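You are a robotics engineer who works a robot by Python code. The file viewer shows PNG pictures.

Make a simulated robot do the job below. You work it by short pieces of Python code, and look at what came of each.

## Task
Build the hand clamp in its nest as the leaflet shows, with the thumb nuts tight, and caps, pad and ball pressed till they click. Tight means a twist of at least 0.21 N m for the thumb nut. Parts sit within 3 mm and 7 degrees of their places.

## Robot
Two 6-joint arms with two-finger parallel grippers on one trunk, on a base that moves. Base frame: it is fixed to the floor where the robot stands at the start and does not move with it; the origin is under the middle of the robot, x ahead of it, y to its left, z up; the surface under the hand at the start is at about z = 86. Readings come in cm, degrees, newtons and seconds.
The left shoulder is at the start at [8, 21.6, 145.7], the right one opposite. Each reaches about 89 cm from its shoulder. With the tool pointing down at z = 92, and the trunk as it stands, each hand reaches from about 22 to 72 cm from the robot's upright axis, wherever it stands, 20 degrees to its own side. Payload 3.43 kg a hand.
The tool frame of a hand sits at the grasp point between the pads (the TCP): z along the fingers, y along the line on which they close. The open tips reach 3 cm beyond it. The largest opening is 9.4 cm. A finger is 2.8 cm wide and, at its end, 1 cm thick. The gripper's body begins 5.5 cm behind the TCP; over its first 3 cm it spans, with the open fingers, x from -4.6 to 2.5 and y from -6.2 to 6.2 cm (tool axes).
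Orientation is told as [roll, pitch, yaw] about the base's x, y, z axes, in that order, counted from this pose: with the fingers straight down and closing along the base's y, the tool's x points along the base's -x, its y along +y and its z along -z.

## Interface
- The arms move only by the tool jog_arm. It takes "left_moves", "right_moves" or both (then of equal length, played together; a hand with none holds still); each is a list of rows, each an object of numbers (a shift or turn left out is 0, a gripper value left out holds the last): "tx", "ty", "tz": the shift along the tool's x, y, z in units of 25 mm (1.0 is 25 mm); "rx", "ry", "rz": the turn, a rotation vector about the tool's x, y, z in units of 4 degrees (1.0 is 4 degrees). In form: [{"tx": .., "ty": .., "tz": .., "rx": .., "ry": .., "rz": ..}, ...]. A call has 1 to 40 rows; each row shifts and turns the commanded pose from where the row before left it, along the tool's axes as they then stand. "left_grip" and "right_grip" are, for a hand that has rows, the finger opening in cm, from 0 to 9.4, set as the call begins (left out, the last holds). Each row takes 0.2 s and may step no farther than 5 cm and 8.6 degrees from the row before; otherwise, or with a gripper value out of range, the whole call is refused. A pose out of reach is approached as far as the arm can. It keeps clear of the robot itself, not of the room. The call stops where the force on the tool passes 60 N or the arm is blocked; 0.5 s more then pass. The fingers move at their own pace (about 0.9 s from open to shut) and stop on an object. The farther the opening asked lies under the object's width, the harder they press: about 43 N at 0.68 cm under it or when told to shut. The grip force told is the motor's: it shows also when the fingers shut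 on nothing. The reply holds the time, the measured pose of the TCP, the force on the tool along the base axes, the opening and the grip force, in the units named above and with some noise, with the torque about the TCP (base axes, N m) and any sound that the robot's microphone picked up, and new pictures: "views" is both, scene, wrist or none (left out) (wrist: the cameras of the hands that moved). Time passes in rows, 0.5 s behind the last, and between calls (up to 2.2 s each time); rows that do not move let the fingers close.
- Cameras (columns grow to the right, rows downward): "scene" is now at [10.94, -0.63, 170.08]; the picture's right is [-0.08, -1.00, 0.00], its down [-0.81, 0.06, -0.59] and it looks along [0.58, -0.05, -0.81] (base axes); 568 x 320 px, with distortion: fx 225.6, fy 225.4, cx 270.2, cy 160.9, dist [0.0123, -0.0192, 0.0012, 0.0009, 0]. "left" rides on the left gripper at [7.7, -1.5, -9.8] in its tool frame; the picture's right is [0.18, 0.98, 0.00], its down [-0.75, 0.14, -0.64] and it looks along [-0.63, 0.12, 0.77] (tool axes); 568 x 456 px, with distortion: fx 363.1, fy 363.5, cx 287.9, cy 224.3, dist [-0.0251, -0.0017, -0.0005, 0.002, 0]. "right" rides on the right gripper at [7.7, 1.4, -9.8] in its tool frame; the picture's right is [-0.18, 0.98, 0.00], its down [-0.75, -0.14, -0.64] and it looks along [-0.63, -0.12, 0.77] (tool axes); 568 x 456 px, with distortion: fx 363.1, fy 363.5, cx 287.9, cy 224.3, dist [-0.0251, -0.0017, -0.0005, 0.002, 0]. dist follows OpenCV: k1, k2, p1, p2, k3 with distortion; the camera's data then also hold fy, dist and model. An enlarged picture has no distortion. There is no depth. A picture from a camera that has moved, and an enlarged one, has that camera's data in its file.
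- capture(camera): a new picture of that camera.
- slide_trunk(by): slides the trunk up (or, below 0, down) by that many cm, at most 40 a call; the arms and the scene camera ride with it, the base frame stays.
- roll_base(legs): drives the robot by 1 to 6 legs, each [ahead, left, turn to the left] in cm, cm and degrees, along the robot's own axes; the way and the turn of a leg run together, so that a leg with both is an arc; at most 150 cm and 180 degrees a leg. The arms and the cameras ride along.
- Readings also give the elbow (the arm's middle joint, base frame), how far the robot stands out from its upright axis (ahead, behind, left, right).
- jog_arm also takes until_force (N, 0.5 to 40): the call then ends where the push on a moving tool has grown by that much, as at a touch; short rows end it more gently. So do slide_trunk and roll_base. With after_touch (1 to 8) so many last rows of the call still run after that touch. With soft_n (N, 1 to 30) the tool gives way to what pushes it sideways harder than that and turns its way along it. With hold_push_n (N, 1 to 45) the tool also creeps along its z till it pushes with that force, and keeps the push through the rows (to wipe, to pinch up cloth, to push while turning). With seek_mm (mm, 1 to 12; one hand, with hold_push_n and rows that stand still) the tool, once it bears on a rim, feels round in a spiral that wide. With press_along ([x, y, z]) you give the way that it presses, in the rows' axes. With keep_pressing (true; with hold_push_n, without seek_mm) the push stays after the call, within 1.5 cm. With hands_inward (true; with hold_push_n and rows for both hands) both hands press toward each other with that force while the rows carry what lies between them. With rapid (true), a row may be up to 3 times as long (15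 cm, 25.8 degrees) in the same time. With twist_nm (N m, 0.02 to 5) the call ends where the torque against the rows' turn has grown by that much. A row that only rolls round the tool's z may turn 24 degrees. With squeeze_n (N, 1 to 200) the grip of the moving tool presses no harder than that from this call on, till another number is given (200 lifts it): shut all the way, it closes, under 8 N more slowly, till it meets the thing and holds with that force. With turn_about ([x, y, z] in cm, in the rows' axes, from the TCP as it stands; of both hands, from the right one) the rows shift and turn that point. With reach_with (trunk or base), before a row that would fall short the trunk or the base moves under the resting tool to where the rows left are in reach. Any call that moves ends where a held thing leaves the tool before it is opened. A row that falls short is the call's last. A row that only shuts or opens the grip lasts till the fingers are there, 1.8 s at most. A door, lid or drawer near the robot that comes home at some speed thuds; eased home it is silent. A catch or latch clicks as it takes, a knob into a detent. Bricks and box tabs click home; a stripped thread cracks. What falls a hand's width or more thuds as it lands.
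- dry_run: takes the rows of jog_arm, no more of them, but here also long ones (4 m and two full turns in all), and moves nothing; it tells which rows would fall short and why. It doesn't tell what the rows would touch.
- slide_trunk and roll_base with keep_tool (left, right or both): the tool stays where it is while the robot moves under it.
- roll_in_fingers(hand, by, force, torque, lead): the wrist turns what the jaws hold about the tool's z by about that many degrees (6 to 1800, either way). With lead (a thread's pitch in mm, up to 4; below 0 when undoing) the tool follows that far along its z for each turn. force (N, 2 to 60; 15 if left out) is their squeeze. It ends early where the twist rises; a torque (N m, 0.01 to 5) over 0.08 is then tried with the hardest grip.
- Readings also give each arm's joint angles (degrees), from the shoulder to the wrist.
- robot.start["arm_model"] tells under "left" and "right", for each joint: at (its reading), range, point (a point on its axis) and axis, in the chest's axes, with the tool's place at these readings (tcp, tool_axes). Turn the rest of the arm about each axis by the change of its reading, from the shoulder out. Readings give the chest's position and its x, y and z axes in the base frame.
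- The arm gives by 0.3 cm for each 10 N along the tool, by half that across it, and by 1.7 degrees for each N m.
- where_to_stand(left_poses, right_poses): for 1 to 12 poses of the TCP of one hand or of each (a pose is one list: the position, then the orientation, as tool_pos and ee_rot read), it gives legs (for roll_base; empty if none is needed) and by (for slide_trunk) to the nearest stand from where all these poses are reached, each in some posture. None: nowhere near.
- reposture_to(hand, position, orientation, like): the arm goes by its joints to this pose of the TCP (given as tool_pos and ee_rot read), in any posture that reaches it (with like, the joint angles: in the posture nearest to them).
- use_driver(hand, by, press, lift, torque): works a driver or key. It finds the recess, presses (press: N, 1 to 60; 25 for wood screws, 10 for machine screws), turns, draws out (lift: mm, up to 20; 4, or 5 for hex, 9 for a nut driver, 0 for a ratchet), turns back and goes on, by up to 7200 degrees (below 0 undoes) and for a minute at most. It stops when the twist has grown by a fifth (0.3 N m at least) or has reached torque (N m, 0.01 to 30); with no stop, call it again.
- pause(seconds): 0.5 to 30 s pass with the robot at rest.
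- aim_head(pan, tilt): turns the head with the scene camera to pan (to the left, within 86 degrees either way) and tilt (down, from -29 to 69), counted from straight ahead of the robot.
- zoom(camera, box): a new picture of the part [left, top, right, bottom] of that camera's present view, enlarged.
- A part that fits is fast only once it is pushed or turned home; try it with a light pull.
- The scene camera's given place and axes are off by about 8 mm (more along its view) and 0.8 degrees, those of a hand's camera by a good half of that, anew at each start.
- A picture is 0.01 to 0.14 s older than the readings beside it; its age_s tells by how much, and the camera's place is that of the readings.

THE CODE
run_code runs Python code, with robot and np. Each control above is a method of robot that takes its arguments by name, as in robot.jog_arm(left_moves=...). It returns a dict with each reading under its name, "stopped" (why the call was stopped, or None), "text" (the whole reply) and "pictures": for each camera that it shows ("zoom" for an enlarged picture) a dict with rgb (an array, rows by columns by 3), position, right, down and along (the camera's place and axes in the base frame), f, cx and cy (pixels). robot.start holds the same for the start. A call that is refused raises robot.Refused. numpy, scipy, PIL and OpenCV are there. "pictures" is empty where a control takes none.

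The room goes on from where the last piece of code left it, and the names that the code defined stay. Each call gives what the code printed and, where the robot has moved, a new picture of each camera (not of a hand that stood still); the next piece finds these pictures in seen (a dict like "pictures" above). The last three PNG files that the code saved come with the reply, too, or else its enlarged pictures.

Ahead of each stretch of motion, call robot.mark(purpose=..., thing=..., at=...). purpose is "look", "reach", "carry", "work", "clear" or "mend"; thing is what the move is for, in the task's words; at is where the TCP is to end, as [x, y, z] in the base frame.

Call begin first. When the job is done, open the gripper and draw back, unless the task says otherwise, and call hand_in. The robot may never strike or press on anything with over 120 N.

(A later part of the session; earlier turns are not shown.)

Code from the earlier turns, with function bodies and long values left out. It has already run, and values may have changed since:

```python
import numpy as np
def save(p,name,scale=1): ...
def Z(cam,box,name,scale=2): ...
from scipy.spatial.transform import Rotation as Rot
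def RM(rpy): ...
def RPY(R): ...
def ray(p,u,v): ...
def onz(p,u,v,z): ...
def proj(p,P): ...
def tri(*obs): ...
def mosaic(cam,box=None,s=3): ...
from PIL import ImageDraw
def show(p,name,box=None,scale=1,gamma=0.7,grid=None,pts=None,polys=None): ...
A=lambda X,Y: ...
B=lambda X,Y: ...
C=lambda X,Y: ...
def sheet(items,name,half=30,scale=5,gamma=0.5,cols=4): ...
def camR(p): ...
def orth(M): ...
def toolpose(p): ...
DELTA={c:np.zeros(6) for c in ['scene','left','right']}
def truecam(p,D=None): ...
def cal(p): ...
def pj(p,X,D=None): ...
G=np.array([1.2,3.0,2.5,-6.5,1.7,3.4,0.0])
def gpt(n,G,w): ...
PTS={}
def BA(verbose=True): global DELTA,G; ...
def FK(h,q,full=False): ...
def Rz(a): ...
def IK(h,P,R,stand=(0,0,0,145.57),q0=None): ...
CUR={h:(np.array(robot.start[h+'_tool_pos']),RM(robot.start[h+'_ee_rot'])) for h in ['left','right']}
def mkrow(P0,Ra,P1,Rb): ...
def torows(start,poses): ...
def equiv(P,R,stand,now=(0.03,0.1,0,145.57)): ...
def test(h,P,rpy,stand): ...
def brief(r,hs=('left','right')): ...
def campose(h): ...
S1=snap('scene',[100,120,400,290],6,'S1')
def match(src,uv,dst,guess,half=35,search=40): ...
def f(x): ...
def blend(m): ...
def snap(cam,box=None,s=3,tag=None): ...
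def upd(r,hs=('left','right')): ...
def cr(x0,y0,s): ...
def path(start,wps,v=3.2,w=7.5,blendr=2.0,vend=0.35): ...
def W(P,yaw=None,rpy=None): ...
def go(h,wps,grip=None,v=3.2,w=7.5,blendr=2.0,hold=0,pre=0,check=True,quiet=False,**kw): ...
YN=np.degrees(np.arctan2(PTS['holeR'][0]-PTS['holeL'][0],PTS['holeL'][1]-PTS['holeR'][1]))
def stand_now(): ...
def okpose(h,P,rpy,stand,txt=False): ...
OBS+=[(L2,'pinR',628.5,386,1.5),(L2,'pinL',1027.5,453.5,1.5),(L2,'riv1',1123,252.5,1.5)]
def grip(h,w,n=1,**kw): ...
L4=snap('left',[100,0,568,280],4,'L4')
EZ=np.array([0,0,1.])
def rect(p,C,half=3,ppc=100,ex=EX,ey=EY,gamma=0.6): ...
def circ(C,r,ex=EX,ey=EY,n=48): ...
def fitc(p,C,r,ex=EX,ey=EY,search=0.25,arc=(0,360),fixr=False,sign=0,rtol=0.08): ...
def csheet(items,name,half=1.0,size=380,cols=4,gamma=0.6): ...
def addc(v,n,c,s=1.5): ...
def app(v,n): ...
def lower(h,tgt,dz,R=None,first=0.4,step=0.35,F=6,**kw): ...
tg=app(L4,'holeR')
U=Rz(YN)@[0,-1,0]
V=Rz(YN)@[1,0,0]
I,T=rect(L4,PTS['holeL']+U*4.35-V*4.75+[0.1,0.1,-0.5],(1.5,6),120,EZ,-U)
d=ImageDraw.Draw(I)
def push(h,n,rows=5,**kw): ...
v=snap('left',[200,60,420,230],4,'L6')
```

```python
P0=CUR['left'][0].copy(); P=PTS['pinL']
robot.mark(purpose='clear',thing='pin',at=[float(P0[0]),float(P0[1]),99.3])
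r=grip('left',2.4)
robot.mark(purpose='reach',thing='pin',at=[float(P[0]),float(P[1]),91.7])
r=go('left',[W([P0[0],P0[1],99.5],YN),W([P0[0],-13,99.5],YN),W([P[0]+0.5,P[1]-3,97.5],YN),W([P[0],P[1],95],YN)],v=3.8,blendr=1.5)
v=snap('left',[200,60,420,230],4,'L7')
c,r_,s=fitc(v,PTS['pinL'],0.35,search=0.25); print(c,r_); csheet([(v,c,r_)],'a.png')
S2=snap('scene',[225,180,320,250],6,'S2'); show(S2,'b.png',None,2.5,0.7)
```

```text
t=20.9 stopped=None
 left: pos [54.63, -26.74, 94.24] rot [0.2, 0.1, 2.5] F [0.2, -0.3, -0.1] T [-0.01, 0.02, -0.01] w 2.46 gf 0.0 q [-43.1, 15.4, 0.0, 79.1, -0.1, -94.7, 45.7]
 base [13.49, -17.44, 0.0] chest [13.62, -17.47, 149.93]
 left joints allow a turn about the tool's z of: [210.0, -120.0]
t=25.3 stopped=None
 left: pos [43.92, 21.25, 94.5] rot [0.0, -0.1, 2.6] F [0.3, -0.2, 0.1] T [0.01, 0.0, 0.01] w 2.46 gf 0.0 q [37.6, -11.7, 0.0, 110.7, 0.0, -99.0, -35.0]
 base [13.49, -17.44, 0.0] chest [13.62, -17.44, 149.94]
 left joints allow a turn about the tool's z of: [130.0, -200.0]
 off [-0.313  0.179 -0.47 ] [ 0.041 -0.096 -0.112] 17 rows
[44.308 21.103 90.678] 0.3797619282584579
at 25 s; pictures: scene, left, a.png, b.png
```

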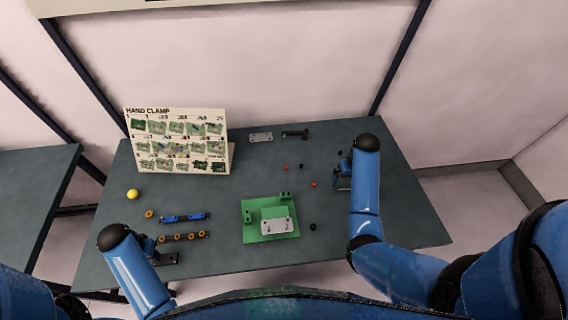

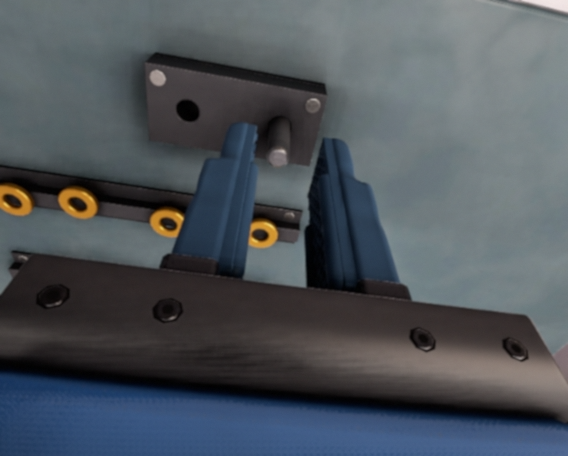

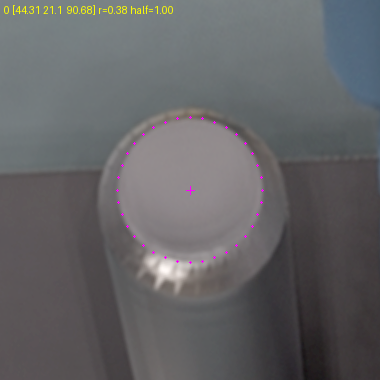

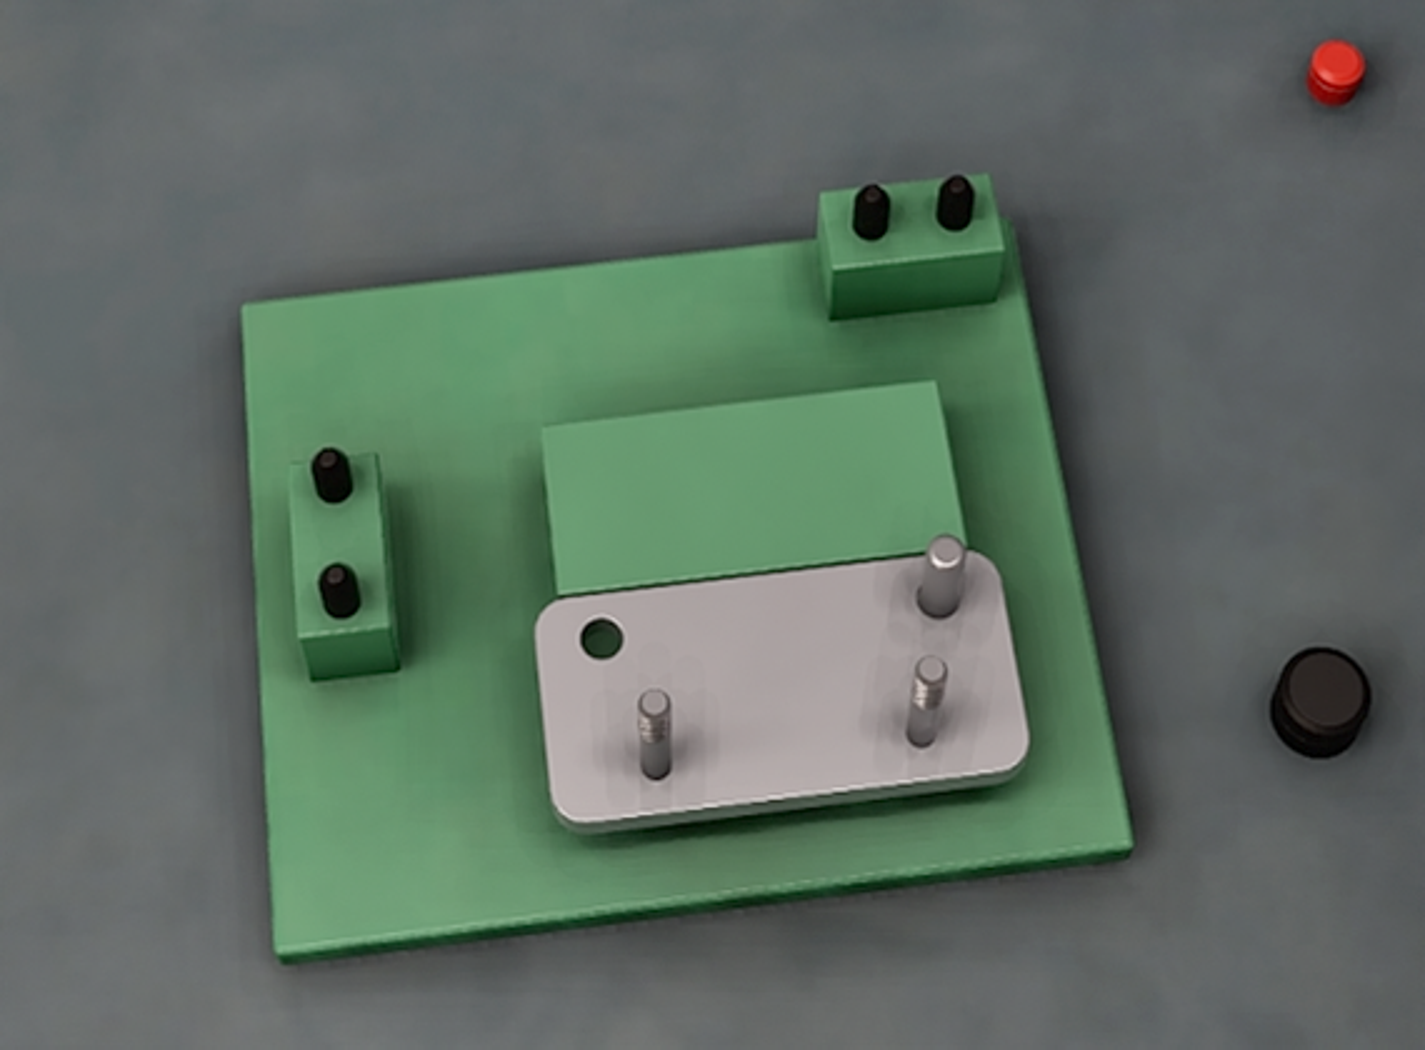

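```python
RC={h:CUR[h][1].copy() for h in CUR}; RC['left']=RM([0,0,YN])
def start(h):
    d=Rot.from_matrix(RC[h].T@CUR[h][1]).as_rotvec(); k=0.35 if np.degrees(np.linalg.norm(d))<0.8 else 1.0
    return CUR[h][0],RC[h]@Rot.from_rotvec(k*d).as_matrix()
def go(h,wps,grip=None,v=3.4,w=7.5,blendr=1.5,hold=0,pre=0,check=True,quiet=False,**kw):
    st=start(h); poses=path(st,wps,v,w,blendr)
    rows=[{'tx':0}]*pre+torows(st,poses)+[{'tx':0}]*hold
    assert len(rows)<=40,len(rows)
    if check:
        d=robot.dry_run(**{h+'_moves':rows})['text']
        if 'every row is in reach' not in d: raise Exception(d)
    a={h+'_moves':rows}
    if grip is not None: a[h+'_grip']=grip
    r=robot.jog_arm(**a,**kw); upd(r,(h,)); RC[h]=wps[-1][1]; brief(r,(h,))
    if not quiet: print(' off',CUR[h][0]-wps[-1][0],np.degrees(Rot.from_matrix(CUR[h][1]@wps[-1][1].T).as_rotvec()),len(rows),'rows')
    return r
P=c.copy(); P[2]=91.75
r=go('left',[W(P,YN)],v=2.0)
r=grip('left',0)
P0=CUR['left'][0].copy(); H=PTS['holeL']+[0.1,0.1,0]; GP=P0-c
robot.mark(purpose='carry',thing='pin',at=[float(H[0]),float(H[1]),94.4])
r=go('left',[W(P0+[0,0,4.5],YN),W([50,8,99.3],YN),W([H[0],-11,99.3],YN),W([H[0],H[1]+0.7,99],YN),W([H[0],H[1],96.6],YN)],v=3.6)
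L8=snap('left',[0,0,568,280],4,'L8'); show(L8,'a.png',[0,0,1700,1120],0.85,0.7,grid=100,pts=[pj(L8,PTS[n]) for n in ('holeR','holeL','studR','studL','blkFR','blkFL','postNR','postNRb','nestNR')])
c1,r_,s=fitc(L8,PTS['holeL'],0.543,search=0.25,fixr=True,arc=(110,250)); c2,r2,s=fitc(L8,PTS['studL'],0.305,search=0.25,fixr=True); c3,r3,s=fitc(L8,PTS['studR'],0.305,search=0.25,fixr=True)
csheet([(L8,c1,r_),(L8,c2,r2),(L8,c3,r3)],'b.png'); print(c1-PTS['holeL'],c2-PTS['studL'],c3-PTS['studR'],GP)
```

```text
t=26.6 stopped=None
 left: pos [44.52, 21.01, 91.71] rot [0.0, 0.0, 2.6] F [0.8, -0.3, 0.7] T [0.02, -0.01, -0.01] w 2.46 gf 0.0 q [36.4, -11.4, 0.0, 105.4, 0.0, -94.0, -33.8]
 base [13.49, -17.44, 0.0] chest [13.61, -17.46, 149.94]
 left joints allow a turn about the tool's z of: [130.0, -200.0]
 off [ 0.189 -0.111 -0.017] [ 0.046 -0.067 -0.01 ] 4 rows
t=27.5 stopped=None
 left: pos [44.44, 21.04, 91.71] rot [0.1, -0.1, 2.6] F [-0.6, 2.3, 0.0] T [0.02, 0.02, -0.01] w 0.84 gf 43.5 q [36.4, -11.4, 0.0, 105.5, -0.1, -94.0, -33.8]
 base [13.49, -17.44, 0.0] chest [13.63, -17.45, 149.99]
 left joints allow a turn about the tool's z of: [130.0, -200.0]
t=31.0 stopped=None
 left: pos [54.05, -17.95, 96.62] rot [-0.1, 0.0, 2.6] F [0.3, -0.2, -0.2] T [0.02, -0.04, 0.0] w 0.84 gf 42.7 q [-34.1, 5.9, 0.0, 95.9, -0.1, -101.8, 36.7]
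 base [13.49, -17.44, 0.0] chest [13.65, -17.48, 149.99]
 left joints allow a turn about the tool's z of: [200.0, -130.0]
 off [ 0.046 -0.094  0.065] [-0.065 -0.016 -0.006] 16 rows
[ 0.106 -0.139  0.   ] [ 0.09  -0.141  0.   ] [ 0.082 -0.167  0.   ] [ 0.17  -0.068  1.125]
at 31 s; pictures: scene, left, a.png, b.png
```

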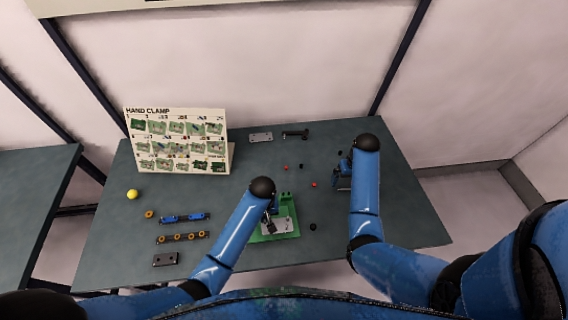

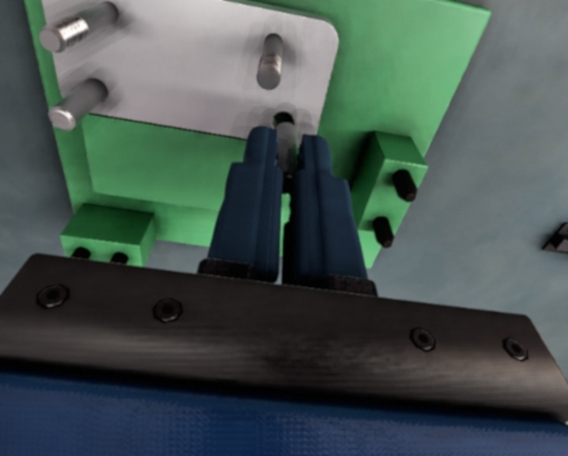

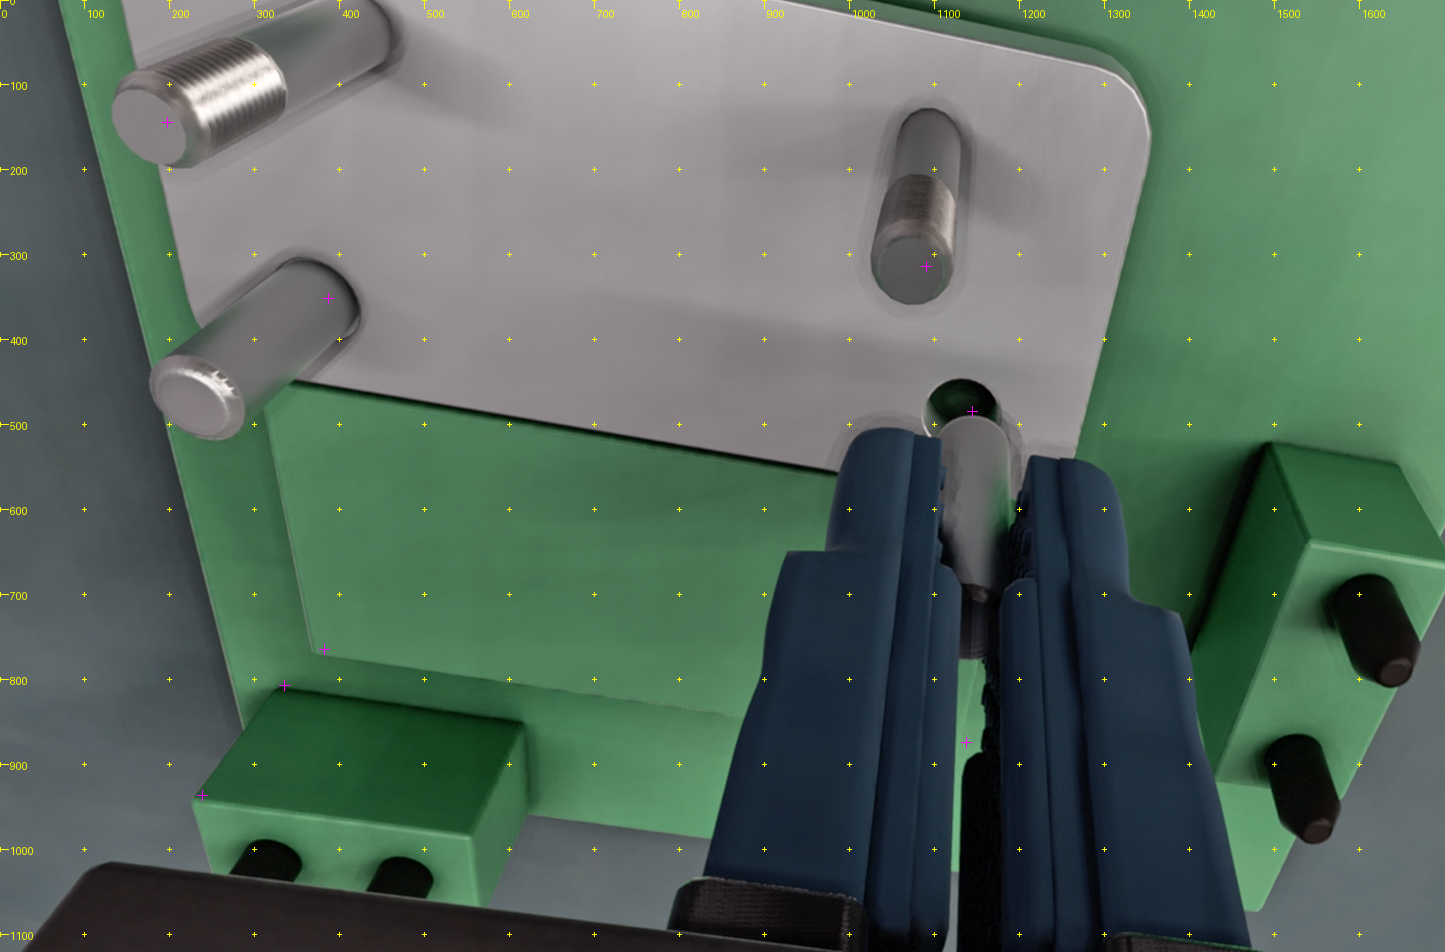

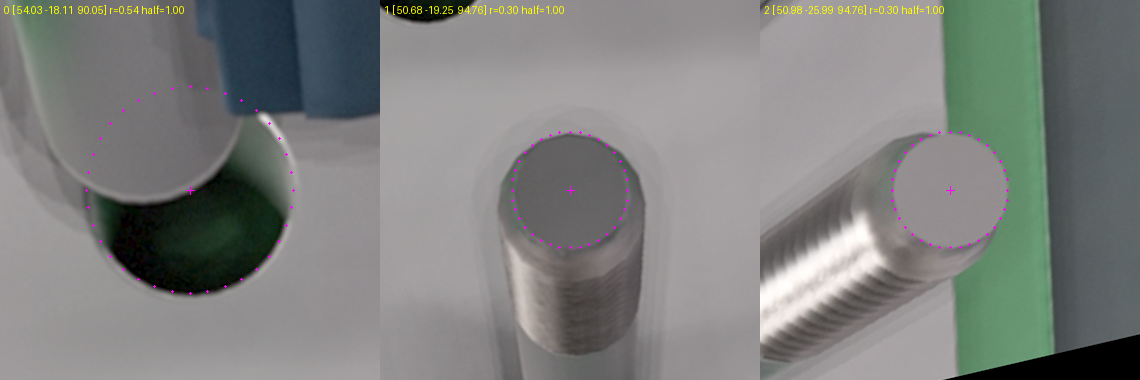

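```python
(Pn,Rn),p=campose('left'); print(Pn-L8['picpose'][0])
v=snap('left',[250,100,345,215],6,'L8z')
c1b,r_,s=fitc(v,c1,0.543,search=0.2,fixr=True,arc=(110,250)); print(c1b-c1)
t,R=toolpose(v)
show(v,'b.png',None,1.5,0.6,grid=50,polys=[pj(v,t+circ([x,0,z],0.5)@R.T) for x,z in ((0.1,1.35),(0.1,5.45))])
print(CUR['left'][0],c1)
```

```text
[0. 0. 0.]
[-0.005 -0.001  0.   ]
[ 54.069 -17.967  96.665] [ 54.028 -18.113  90.055]
at 31 s; pictures: b.png
```

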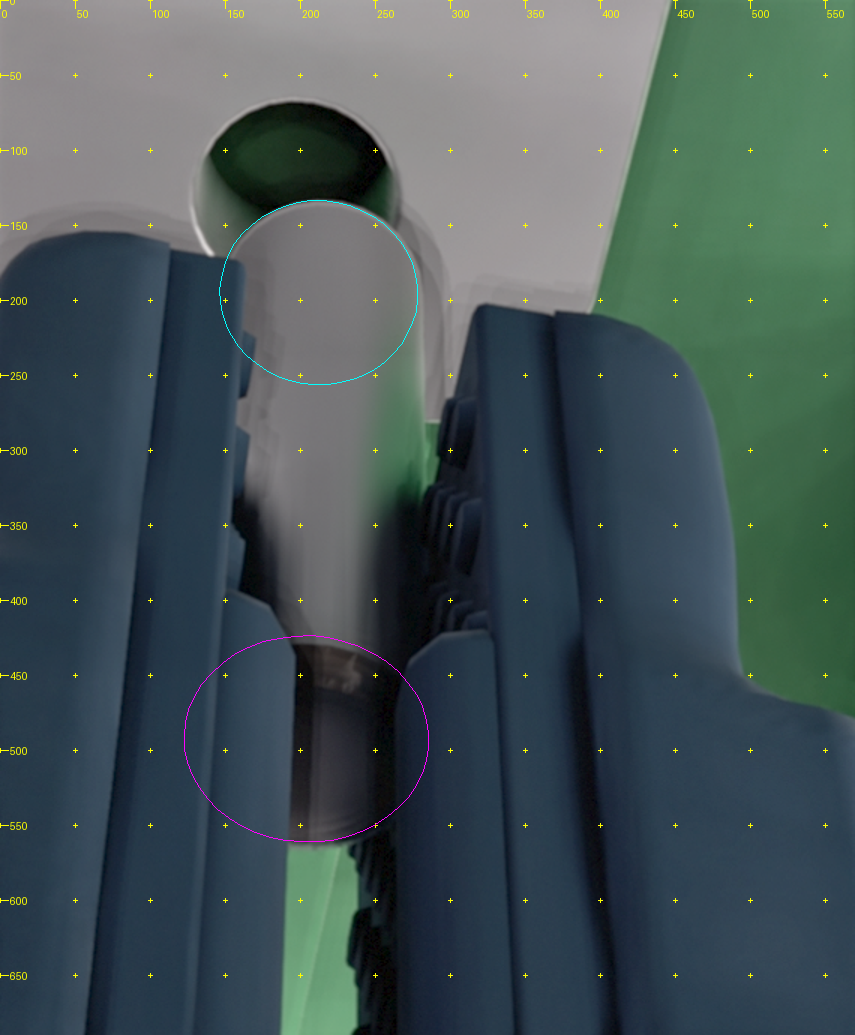

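```python
def insert(h,shift,n=7,rows=9,R=None,first=0,**kw):
    P,Rs=start(h); R=Rs if R is None else R
    sh=np.array([shift[0],shift[1],shift[2] if len(shift)>2 else 0.])
    rw=torows((P,Rs),[(P+sh,R)])+[{'tx':0}]*(rows-1)
    r=robot.jog_arm(**{h+'_moves':rw},hold_push_n=n,**kw); upd(r,(h,)); RC[h]=R; brief(r,(h,)); print(' moved',CUR[h][0]-P); return r
r=insert('left',[0.07,-0.17],7,10)
v=snap('left',[200,60,420,230],4,'L9'); show(v,'a.png',None,1.2,0.6,grid=100)
```

```text
t=33.2 stopped=None
 left: pos [54.11, -17.97, 94.44] rot [0.2, -0.2, 2.6] F [-0.4, 3.2, 5.6] T [0.14, 0.01, 0.0] w 0.84 gf 42.9 q [-34.3, 6.0, 0.0, 91.8, -0.2, -97.9, 36.9]
 base [13.49, -17.44, 0.0] chest [13.6, -17.46, 150.0]
 left joints allow a turn about the tool's z of: [200.0, -130.0]
 moved [ 0.072 -0.034 -2.195]
at 33 s; pictures: scene, left, a.png
```

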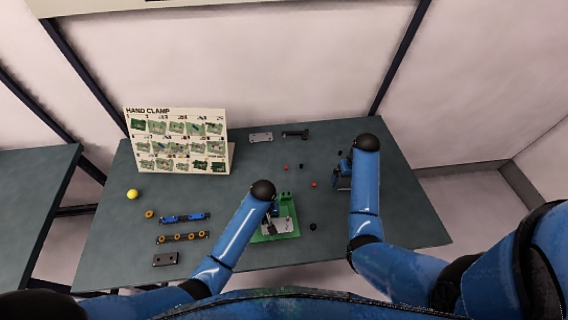

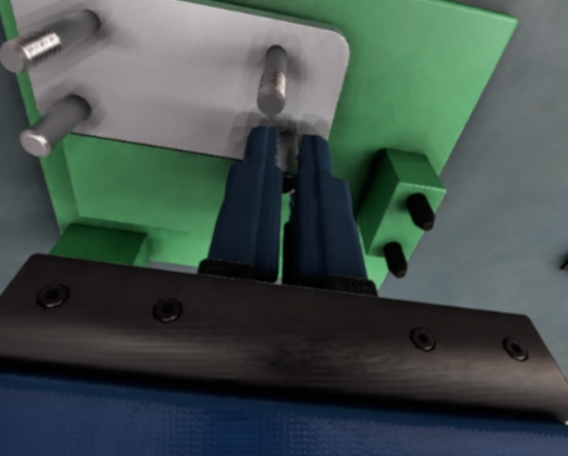

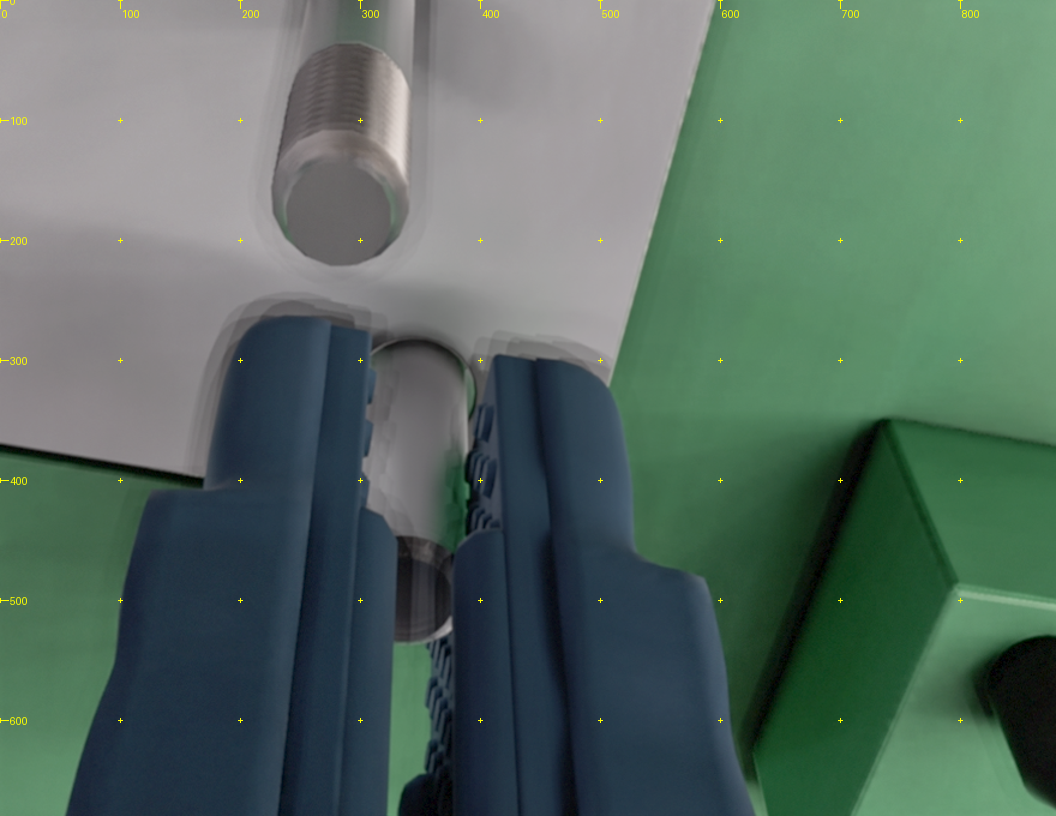

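```python
for n,c in (('holeL',c1),('studL',c2),('studR',c3)): addc(L8,n,c,2.5 if n=='holeL' else 1.5)
OBS+=[(L8,'blkFR',313/.85,652/.85,2),(L8,'postNR',193/.85,801/.85,2),(L8,'postNRb',277/.85,688/.85,2)]
ESIG=np.array([.09,.09,.06,.07,.07,.07])
P0=CUR['left'][0].copy(); P=PTS['w1']
robot.mark(purpose='clear',thing='pin',at=[float(P0[0]),float(P0[1]),99.3])
r=grip('left',2.4)
robot.mark(purpose='reach',thing='washer',at=[float(P[0]),float(P[1]),89.7])
r=go('left',[W([P0[0],P0[1],98.8],YN),W([P0[0],-12,99],YN+10),W([P[0],P[1]-2,95.5],YN+88),W([P[0],P[1],93],YN+90)],grip=3.6,v=3.6)
L10=snap('left',[60,0,520,280],4,'L10'); show(L10,'a.png',None,0.85,0.7,grid=100,pts=[pj(L10,PTS[n]) for n in ('w1','w2','lp','lp2','nut1')])
c,r_,s=fitc(L10,PTS['w1'],1.02,search=0.3); c2,r2,s=fitc(L10,c,0.58,search=0.1); print(c,r_,c2,r2); csheet([(L10,c,r_),(L10,c2,r2)],'b.png',half=2.2,size=600)
```

```text
t=34.6 stopped=None
 left: pos [54.14, -17.97, 94.41] rot [0.1, -0.1, 2.6] F [0.4, -0.8, 0.5] T [-0.02, 0.02, 0.02] w 2.43 gf 0.0 q [-34.2, 6.0, 0.0, 91.9, -0.1, -97.9, 36.8]
 base [13.49, -17.45, -0.1] chest [13.63, -17.43, 149.99]
 left joints allow a turn about the tool's z of: [200.0, -130.0]
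t=38.4 stopped=None
 left: pos [51.68, 21.46, 92.85] rot [-0.1, 0.2, 92.8] F [0.9, 0.7, -0.2] T [0.01, -0.02, -0.03] w 3.63 gf 0.1 q [29.9, -1.4, 0.0, 97.6, 0.1, -96.2, 62.9]
 base [13.49, -17.44, 0.0] chest [13.63, -17.41, 150.0]
 left joints allow a turn about the tool's z of: [230.0, -110.0]
 off [-0.058  0.012 -0.113] [-0.074 -0.025  0.159] 17 rows
[51.714 21.627 87.341] 1.0490891521359444 [51.715 21.626 87.341] 0.5933790939994725
at 38 s; pictures: scene, left, a.png, b.png
```

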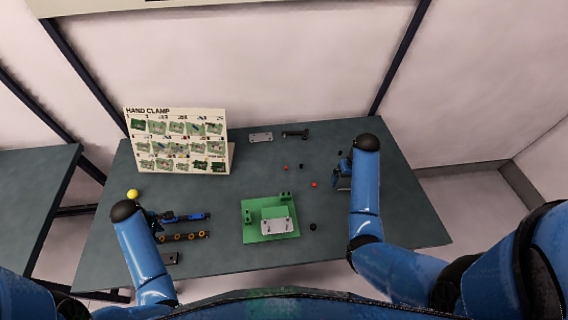

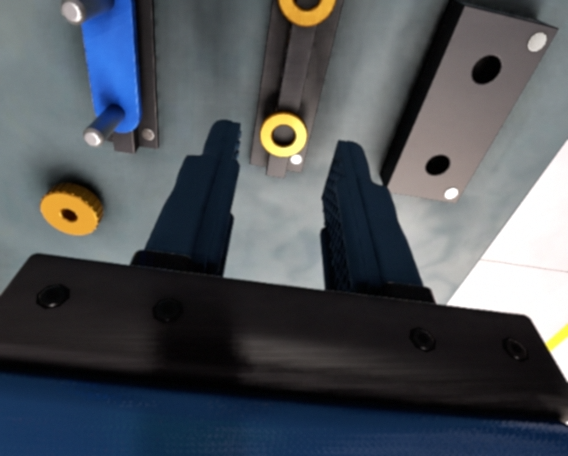

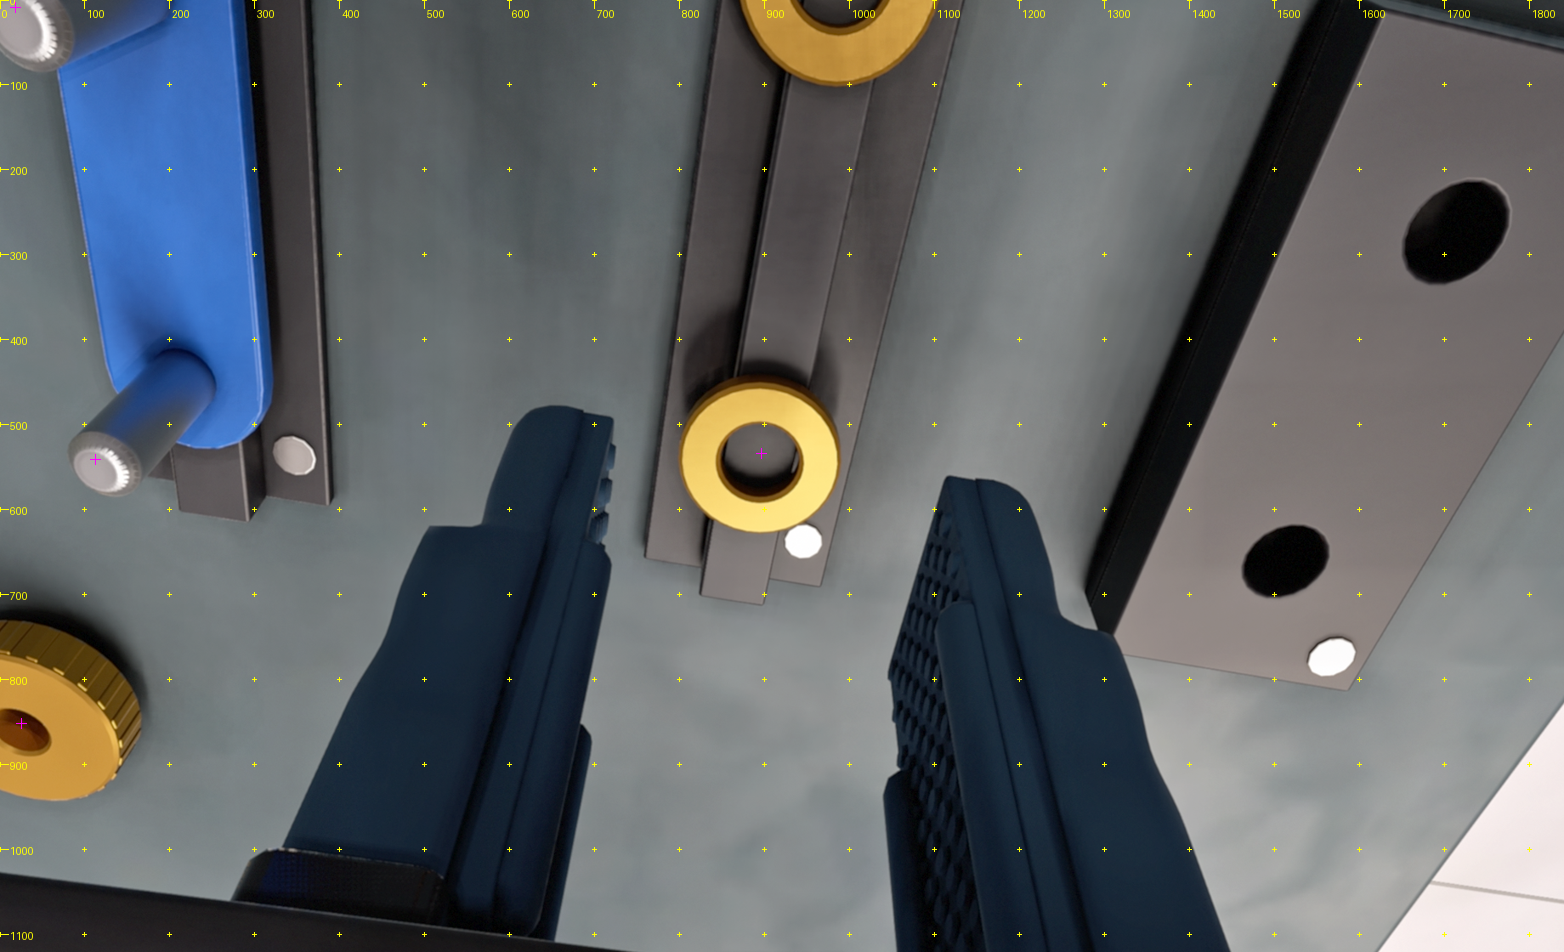

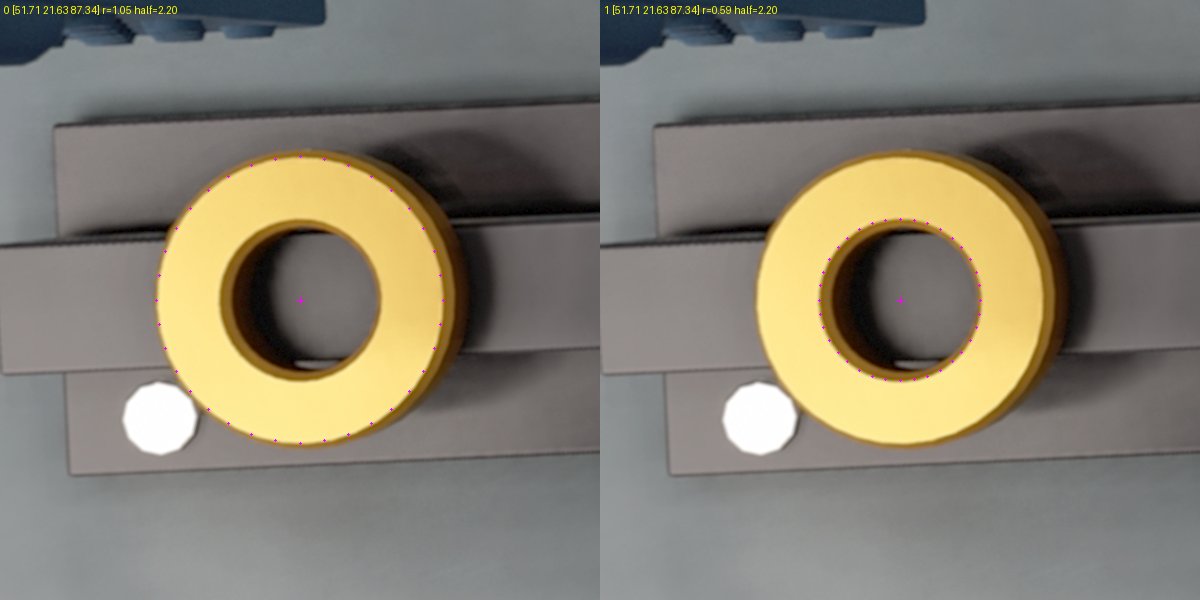

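```python
addc(L10,'w1',c,1.0)
c3,r3,s=fitc(L10,PTS['lp2'],0.27,search=0.25); addc(L10,'lp2',c3); OBS.append((L10,'riv1',1331/.85,656/.85,1.5))
cw=c.copy()
BA(False); print(DELTA,G); 
for n in ('w1','holeL','holeR','studL','lp2','nut1'): print(n,PTS[n])
cw=app(L10,'w1'); print(cw)
PC={}   # last commanded position
def start(h):
    d=Rot.from_matrix(RC[h].T@CUR[h][1]).as_rotvec(); k=0.35 if np.degrees(np.linalg.norm(d))<0.8 else 1.0
    return CUR[h][0],RC[h]@Rot.from_rotvec(k*d).as_matrix()
r=go('left',[W([cw[0],cw[1],PTS['w1'][2]-0.6+3],YN+90)],v=2.0)
r=grip('left',0,squeeze_n=20)
v=snap('left',[200,80,390,230],4,'L11'); show(v,'a.png',None,1.4,0.6,grid=100)
```

```text
{'scene': array([ 0.059,  0.966, -0.678, -0.738, -0.271,  0.091]), 'left': array([ 0.284,  0.351,  0.203,  0.162, -0.519, -0.085]), 'right': array([ 0.435,  0.22 ,  0.408,  0.161,  0.431, -0.296])} [ 1.355  2.997  2.356 -6.338  2.172  3.958  0.067]
w1 [51.732 21.522 87.321]
holeL [ 53.924 -17.985  90.064]
holeR [ 54.336 -26.681  90.062]
studL [ 50.587 -19.122  94.773]
lp2 [59.248 22.088 89.93 ]
nut1 [62.208 28.805 87.287]
[51.71  21.636 87.321]
t=39.6 stopped=None
 left: pos [51.79, 21.49, 89.58] rot [-0.1, 0.1, 92.7] F [-0.9, 0.4, -0.5] T [0.01, 0.02, 0.01] w 3.63 gf 0.1 q [29.9, -0.9, 0.0, 91.4, 0.0, -90.5, 62.8]
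 base [13.49, -17.44, 0.0] chest [13.62, -17.41, 150.0]
 left joints allow a turn about the tool's z of: [230.0, -110.0]
 off [ 0.081 -0.106 -0.127] [-0.062 -0.029  0.133] 4 rows
t=41.2 stopped=None
 left: pos [51.79, 21.5, 89.57] rot [0.0, 0.1, 92.7] F [0.6, 0.4, 1.3] T [0.01, 0.03, 0.0] w 2.1 gf 21.3 q [29.8, -0.8, 0.0, 91.3, 0.0, -90.5, 62.8]
 base [13.49, -17.44, 0.0] chest [13.61, -17.42, 150.0]
 left joints allow a turn about the tool's z of: [230.0, -110.0]
at 41 s; pictures: scene, left, a.png
```

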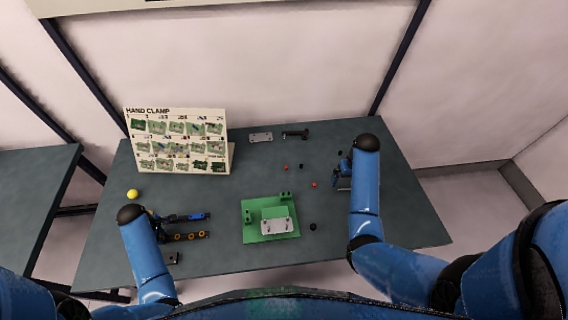

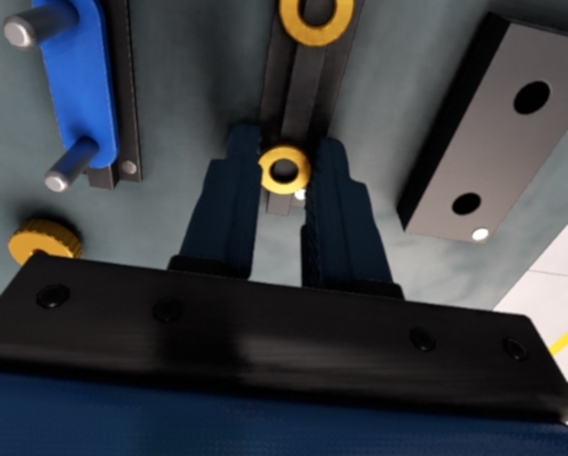

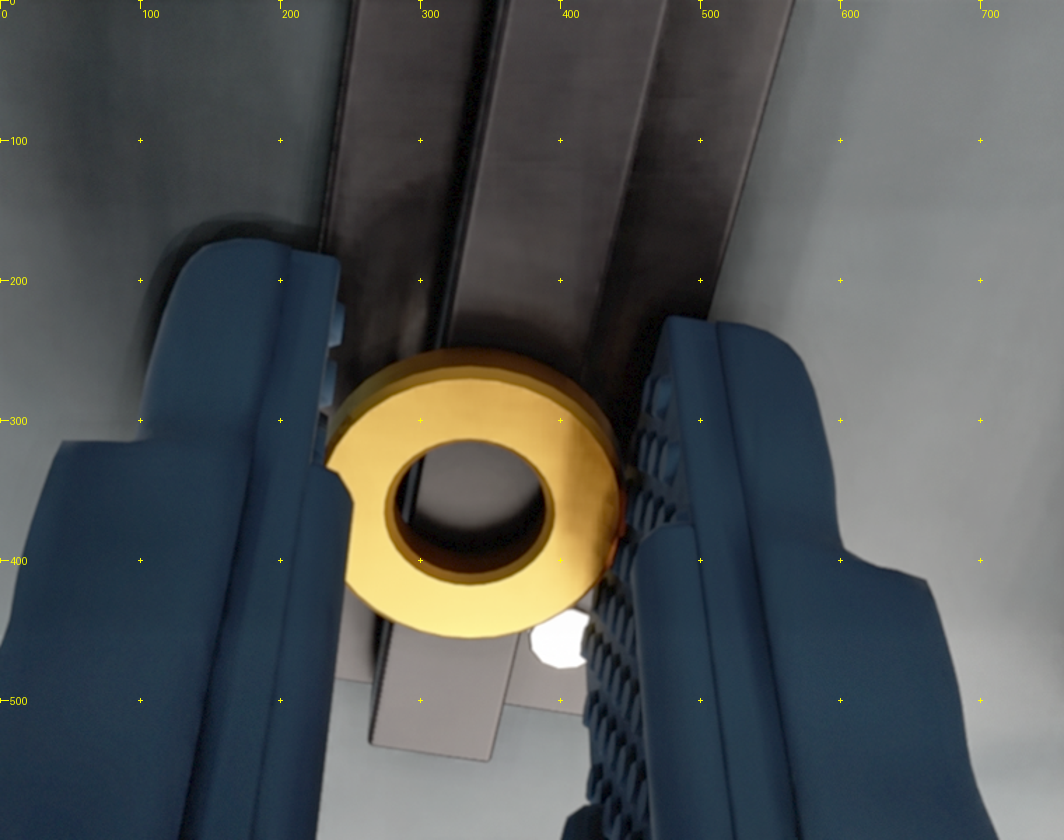

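```python
def tfit(v,Ct,r,**kw):
    """circle fit in the tool frame (normal = tool z)"""
    t,R=toolpose(v); c,r_,s=fitc(v,t+R@np.array(Ct,float),r,ex=-R[:,0],ey=R[:,1],**kw); return R.T@(c-t),r_,(v,c,r_,-R[:,0],R[:,1])
zt=toolpose(v)[0][2]-87.32
a1,r1_,i1=tfit(v,[0,0,zt],1.04,search=0.25); a2,r2_,i2=tfit(v,a1,0.59,search=0.08); print(a1,r1_,a2,r2_)
P0=CUR['left'][0].copy(); H=PTS['holeR']
robot.mark(purpose='carry',thing='washer',at=[float(H[0]),float(H[1]),93.2])
r=go('left',[W(P0+[0,0,2.5],YN+90),W([53,10,97],YN+65),W([H[0],-10,99.5],YN+8),W([H[0],H[1]+3,99.3],YN),W([H[0],H[1],98.4],YN)],v=3.6)
L12=snap('left',[150,0,568,260],4,'L12'); show(L12,'a.png',None,0.85,0.7,grid=100)
a1,r1_,i1=tfit(L12,a1,1.04,search=0.15); print(a1,r1_)
cB,rB,s=fitc(L12,[H[0],H[1],93.3],0.37,search=0.3); cA,rA,s=fitc(L12,[*PTS['holeL'][:2],93.3],0.37,search=0.3);c2,r2,s=fitc(L12,PTS['studL'],0.305,search=0.25,fixr=True); c3,r3,s=fitc(L12,PTS['studR'],0.305,search=0.25,fixr=True)
csheet([i1,(L12,cB,rB),(L12,cA,rA),(L12,c2,r2),(L12,c3,r3)],'b.png'); print(cB-H,cA-PTS['holeL'],c2-PTS['studL'],c3-PTS['studR'])
```

```text
[-0.009 -0.007  2.266] 1.0415718181006695 [-0.006 -0.005  2.266] 0.5904534061714969
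t=45.5 stopped=None
 left: pos [54.13, -26.54, 98.26] rot [-0.1, 0.0, 2.7] F [0.1, 0.1, 0.4] T [0.01, 0.01, 0.01] w 2.1 gf 20.8 q [-43.3, 14.9, 0.0, 87.0, 0.0, -101.8, 46.0]
 base [13.49, -17.44, 0.0] chest [13.62, -17.42, 150.0]
 left joints allow a turn about the tool's z of: [210.0, -120.0]
 off [-0.149  0.134 -0.104] [-0.08  -0.098 -0.013] 19 rows
[-0.019 -0.005  2.266] 1.0439315372368068
[-0.097  0.024  3.238] [0.064 0.132 3.236] [0.054 0.091 0.   ] [0.056 0.093 0.   ]
at 45 s; pictures: scene, left, a.png, b.png
```

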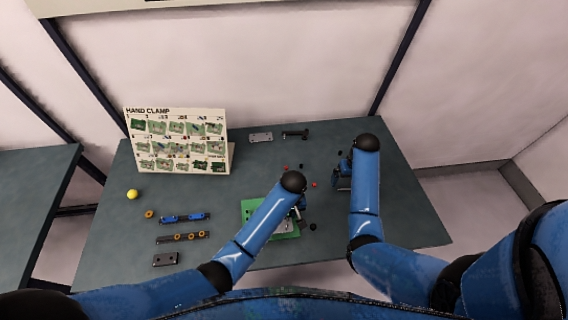

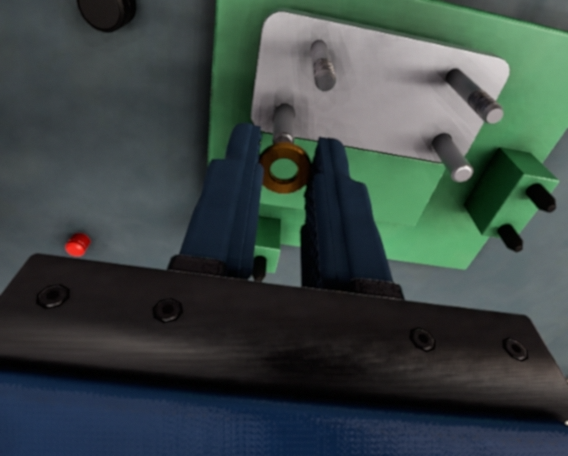

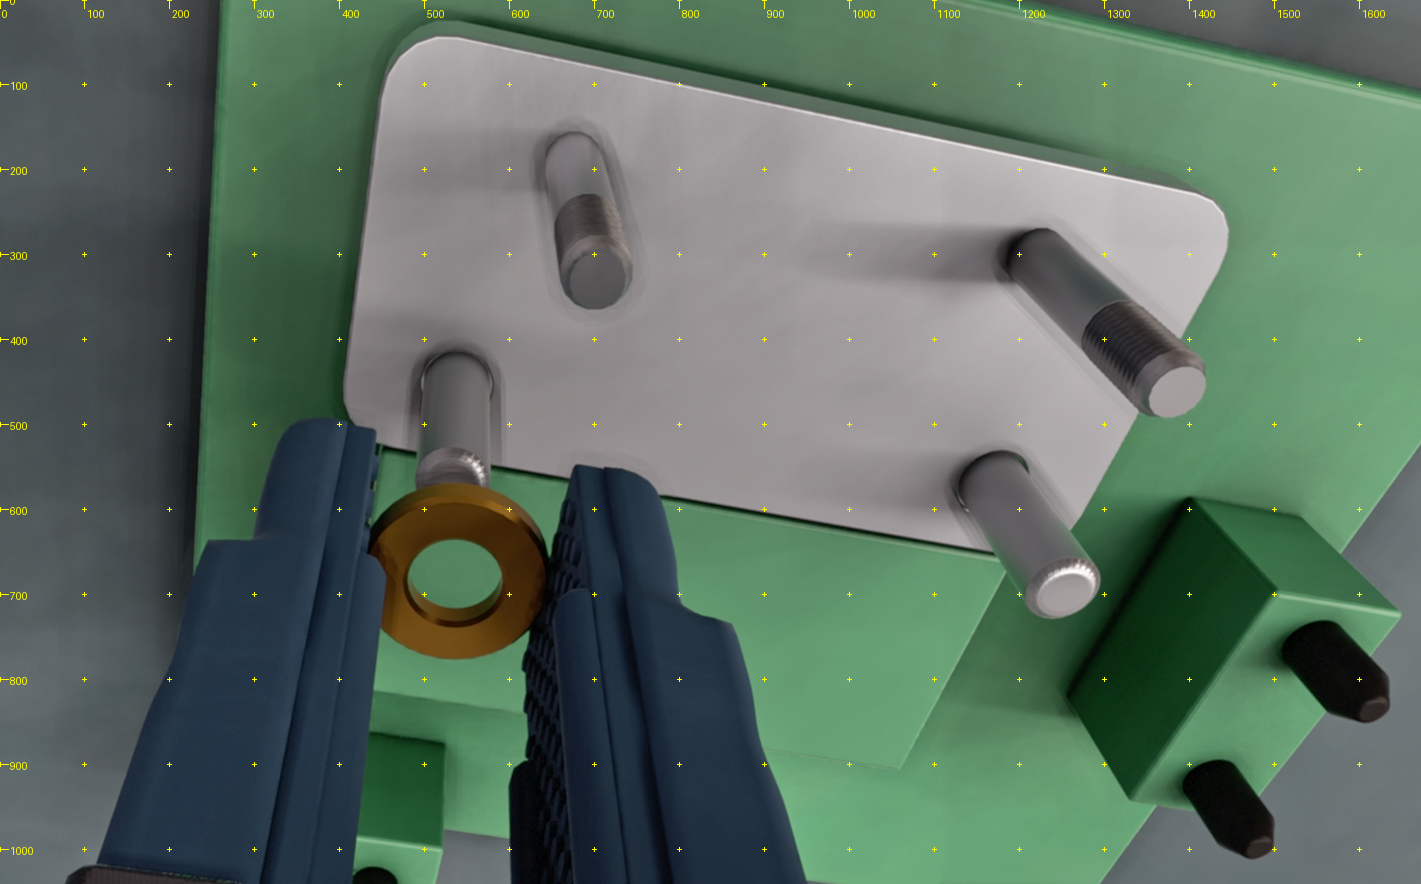

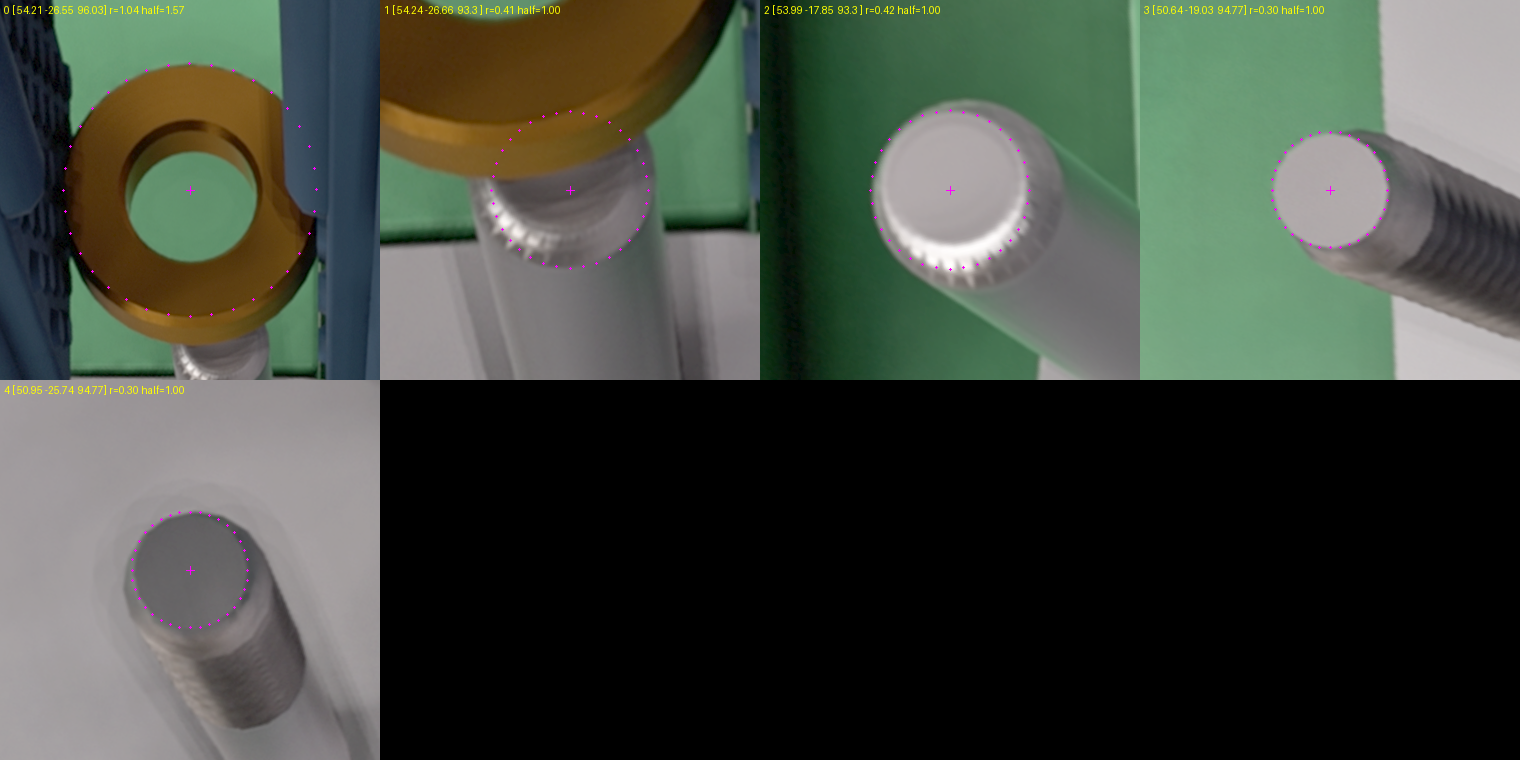

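```python
def lower(h,shift,dz,R=None,first=0.8,step=0.45,F=6,**kw):
    P,Rs=start(h); R=Rs if R is None else R; s=np.array([shift[0],shift[1],0.])
    poses=[(P+s*0.7-[0,0,first/2],R),(P+s-[0,0,first],R)]
    n=int(np.ceil((dz-first)/step))
    poses+=[(P+s-[0,0,first+(dz-first)*(i+1)/n],R) for i in range(n)]
    r=robot.jog_arm(**{h+'_moves':torows((P,Rs),poses)},until_force=F,**kw); upd(r,(h,)); RC[h]=R; brief(r,(h,))
    print(' now',CUR[h][0],'moved',CUR[h][0]-P); return r
addc(L12,'studL',c2); addc(L12,'studR',c3)
r=lower('left',[0.11,-0.09],CUR['left'][0][2]-93.2,F=7)
v=snap('left',[200,60,420,230],4,'L13'); show(v,'a.png',None,1.2,0.6,grid=100)
```

```text
t=48.2 stopped=None
 left: pos [54.44, -26.75, 93.4] rot [0.0, 0.0, 2.7] F [0.2, -0.7, 0.7] T [0.0, 0.0, -0.01] w 2.1 gf 21.0 q [-43.3, 15.2, 0.0, 77.8, 0.0, -93.0, 46.0]
 base [13.49, -17.44, 0.0] chest [13.62, -17.42, 150.0]
 left joints allow a turn about the tool's z of: [210.0, -120.0]
 now [ 54.398 -26.782  93.406] moved [ 0.211 -0.235 -4.89 ]
at 48 s; pictures: scene, left, a.png
```

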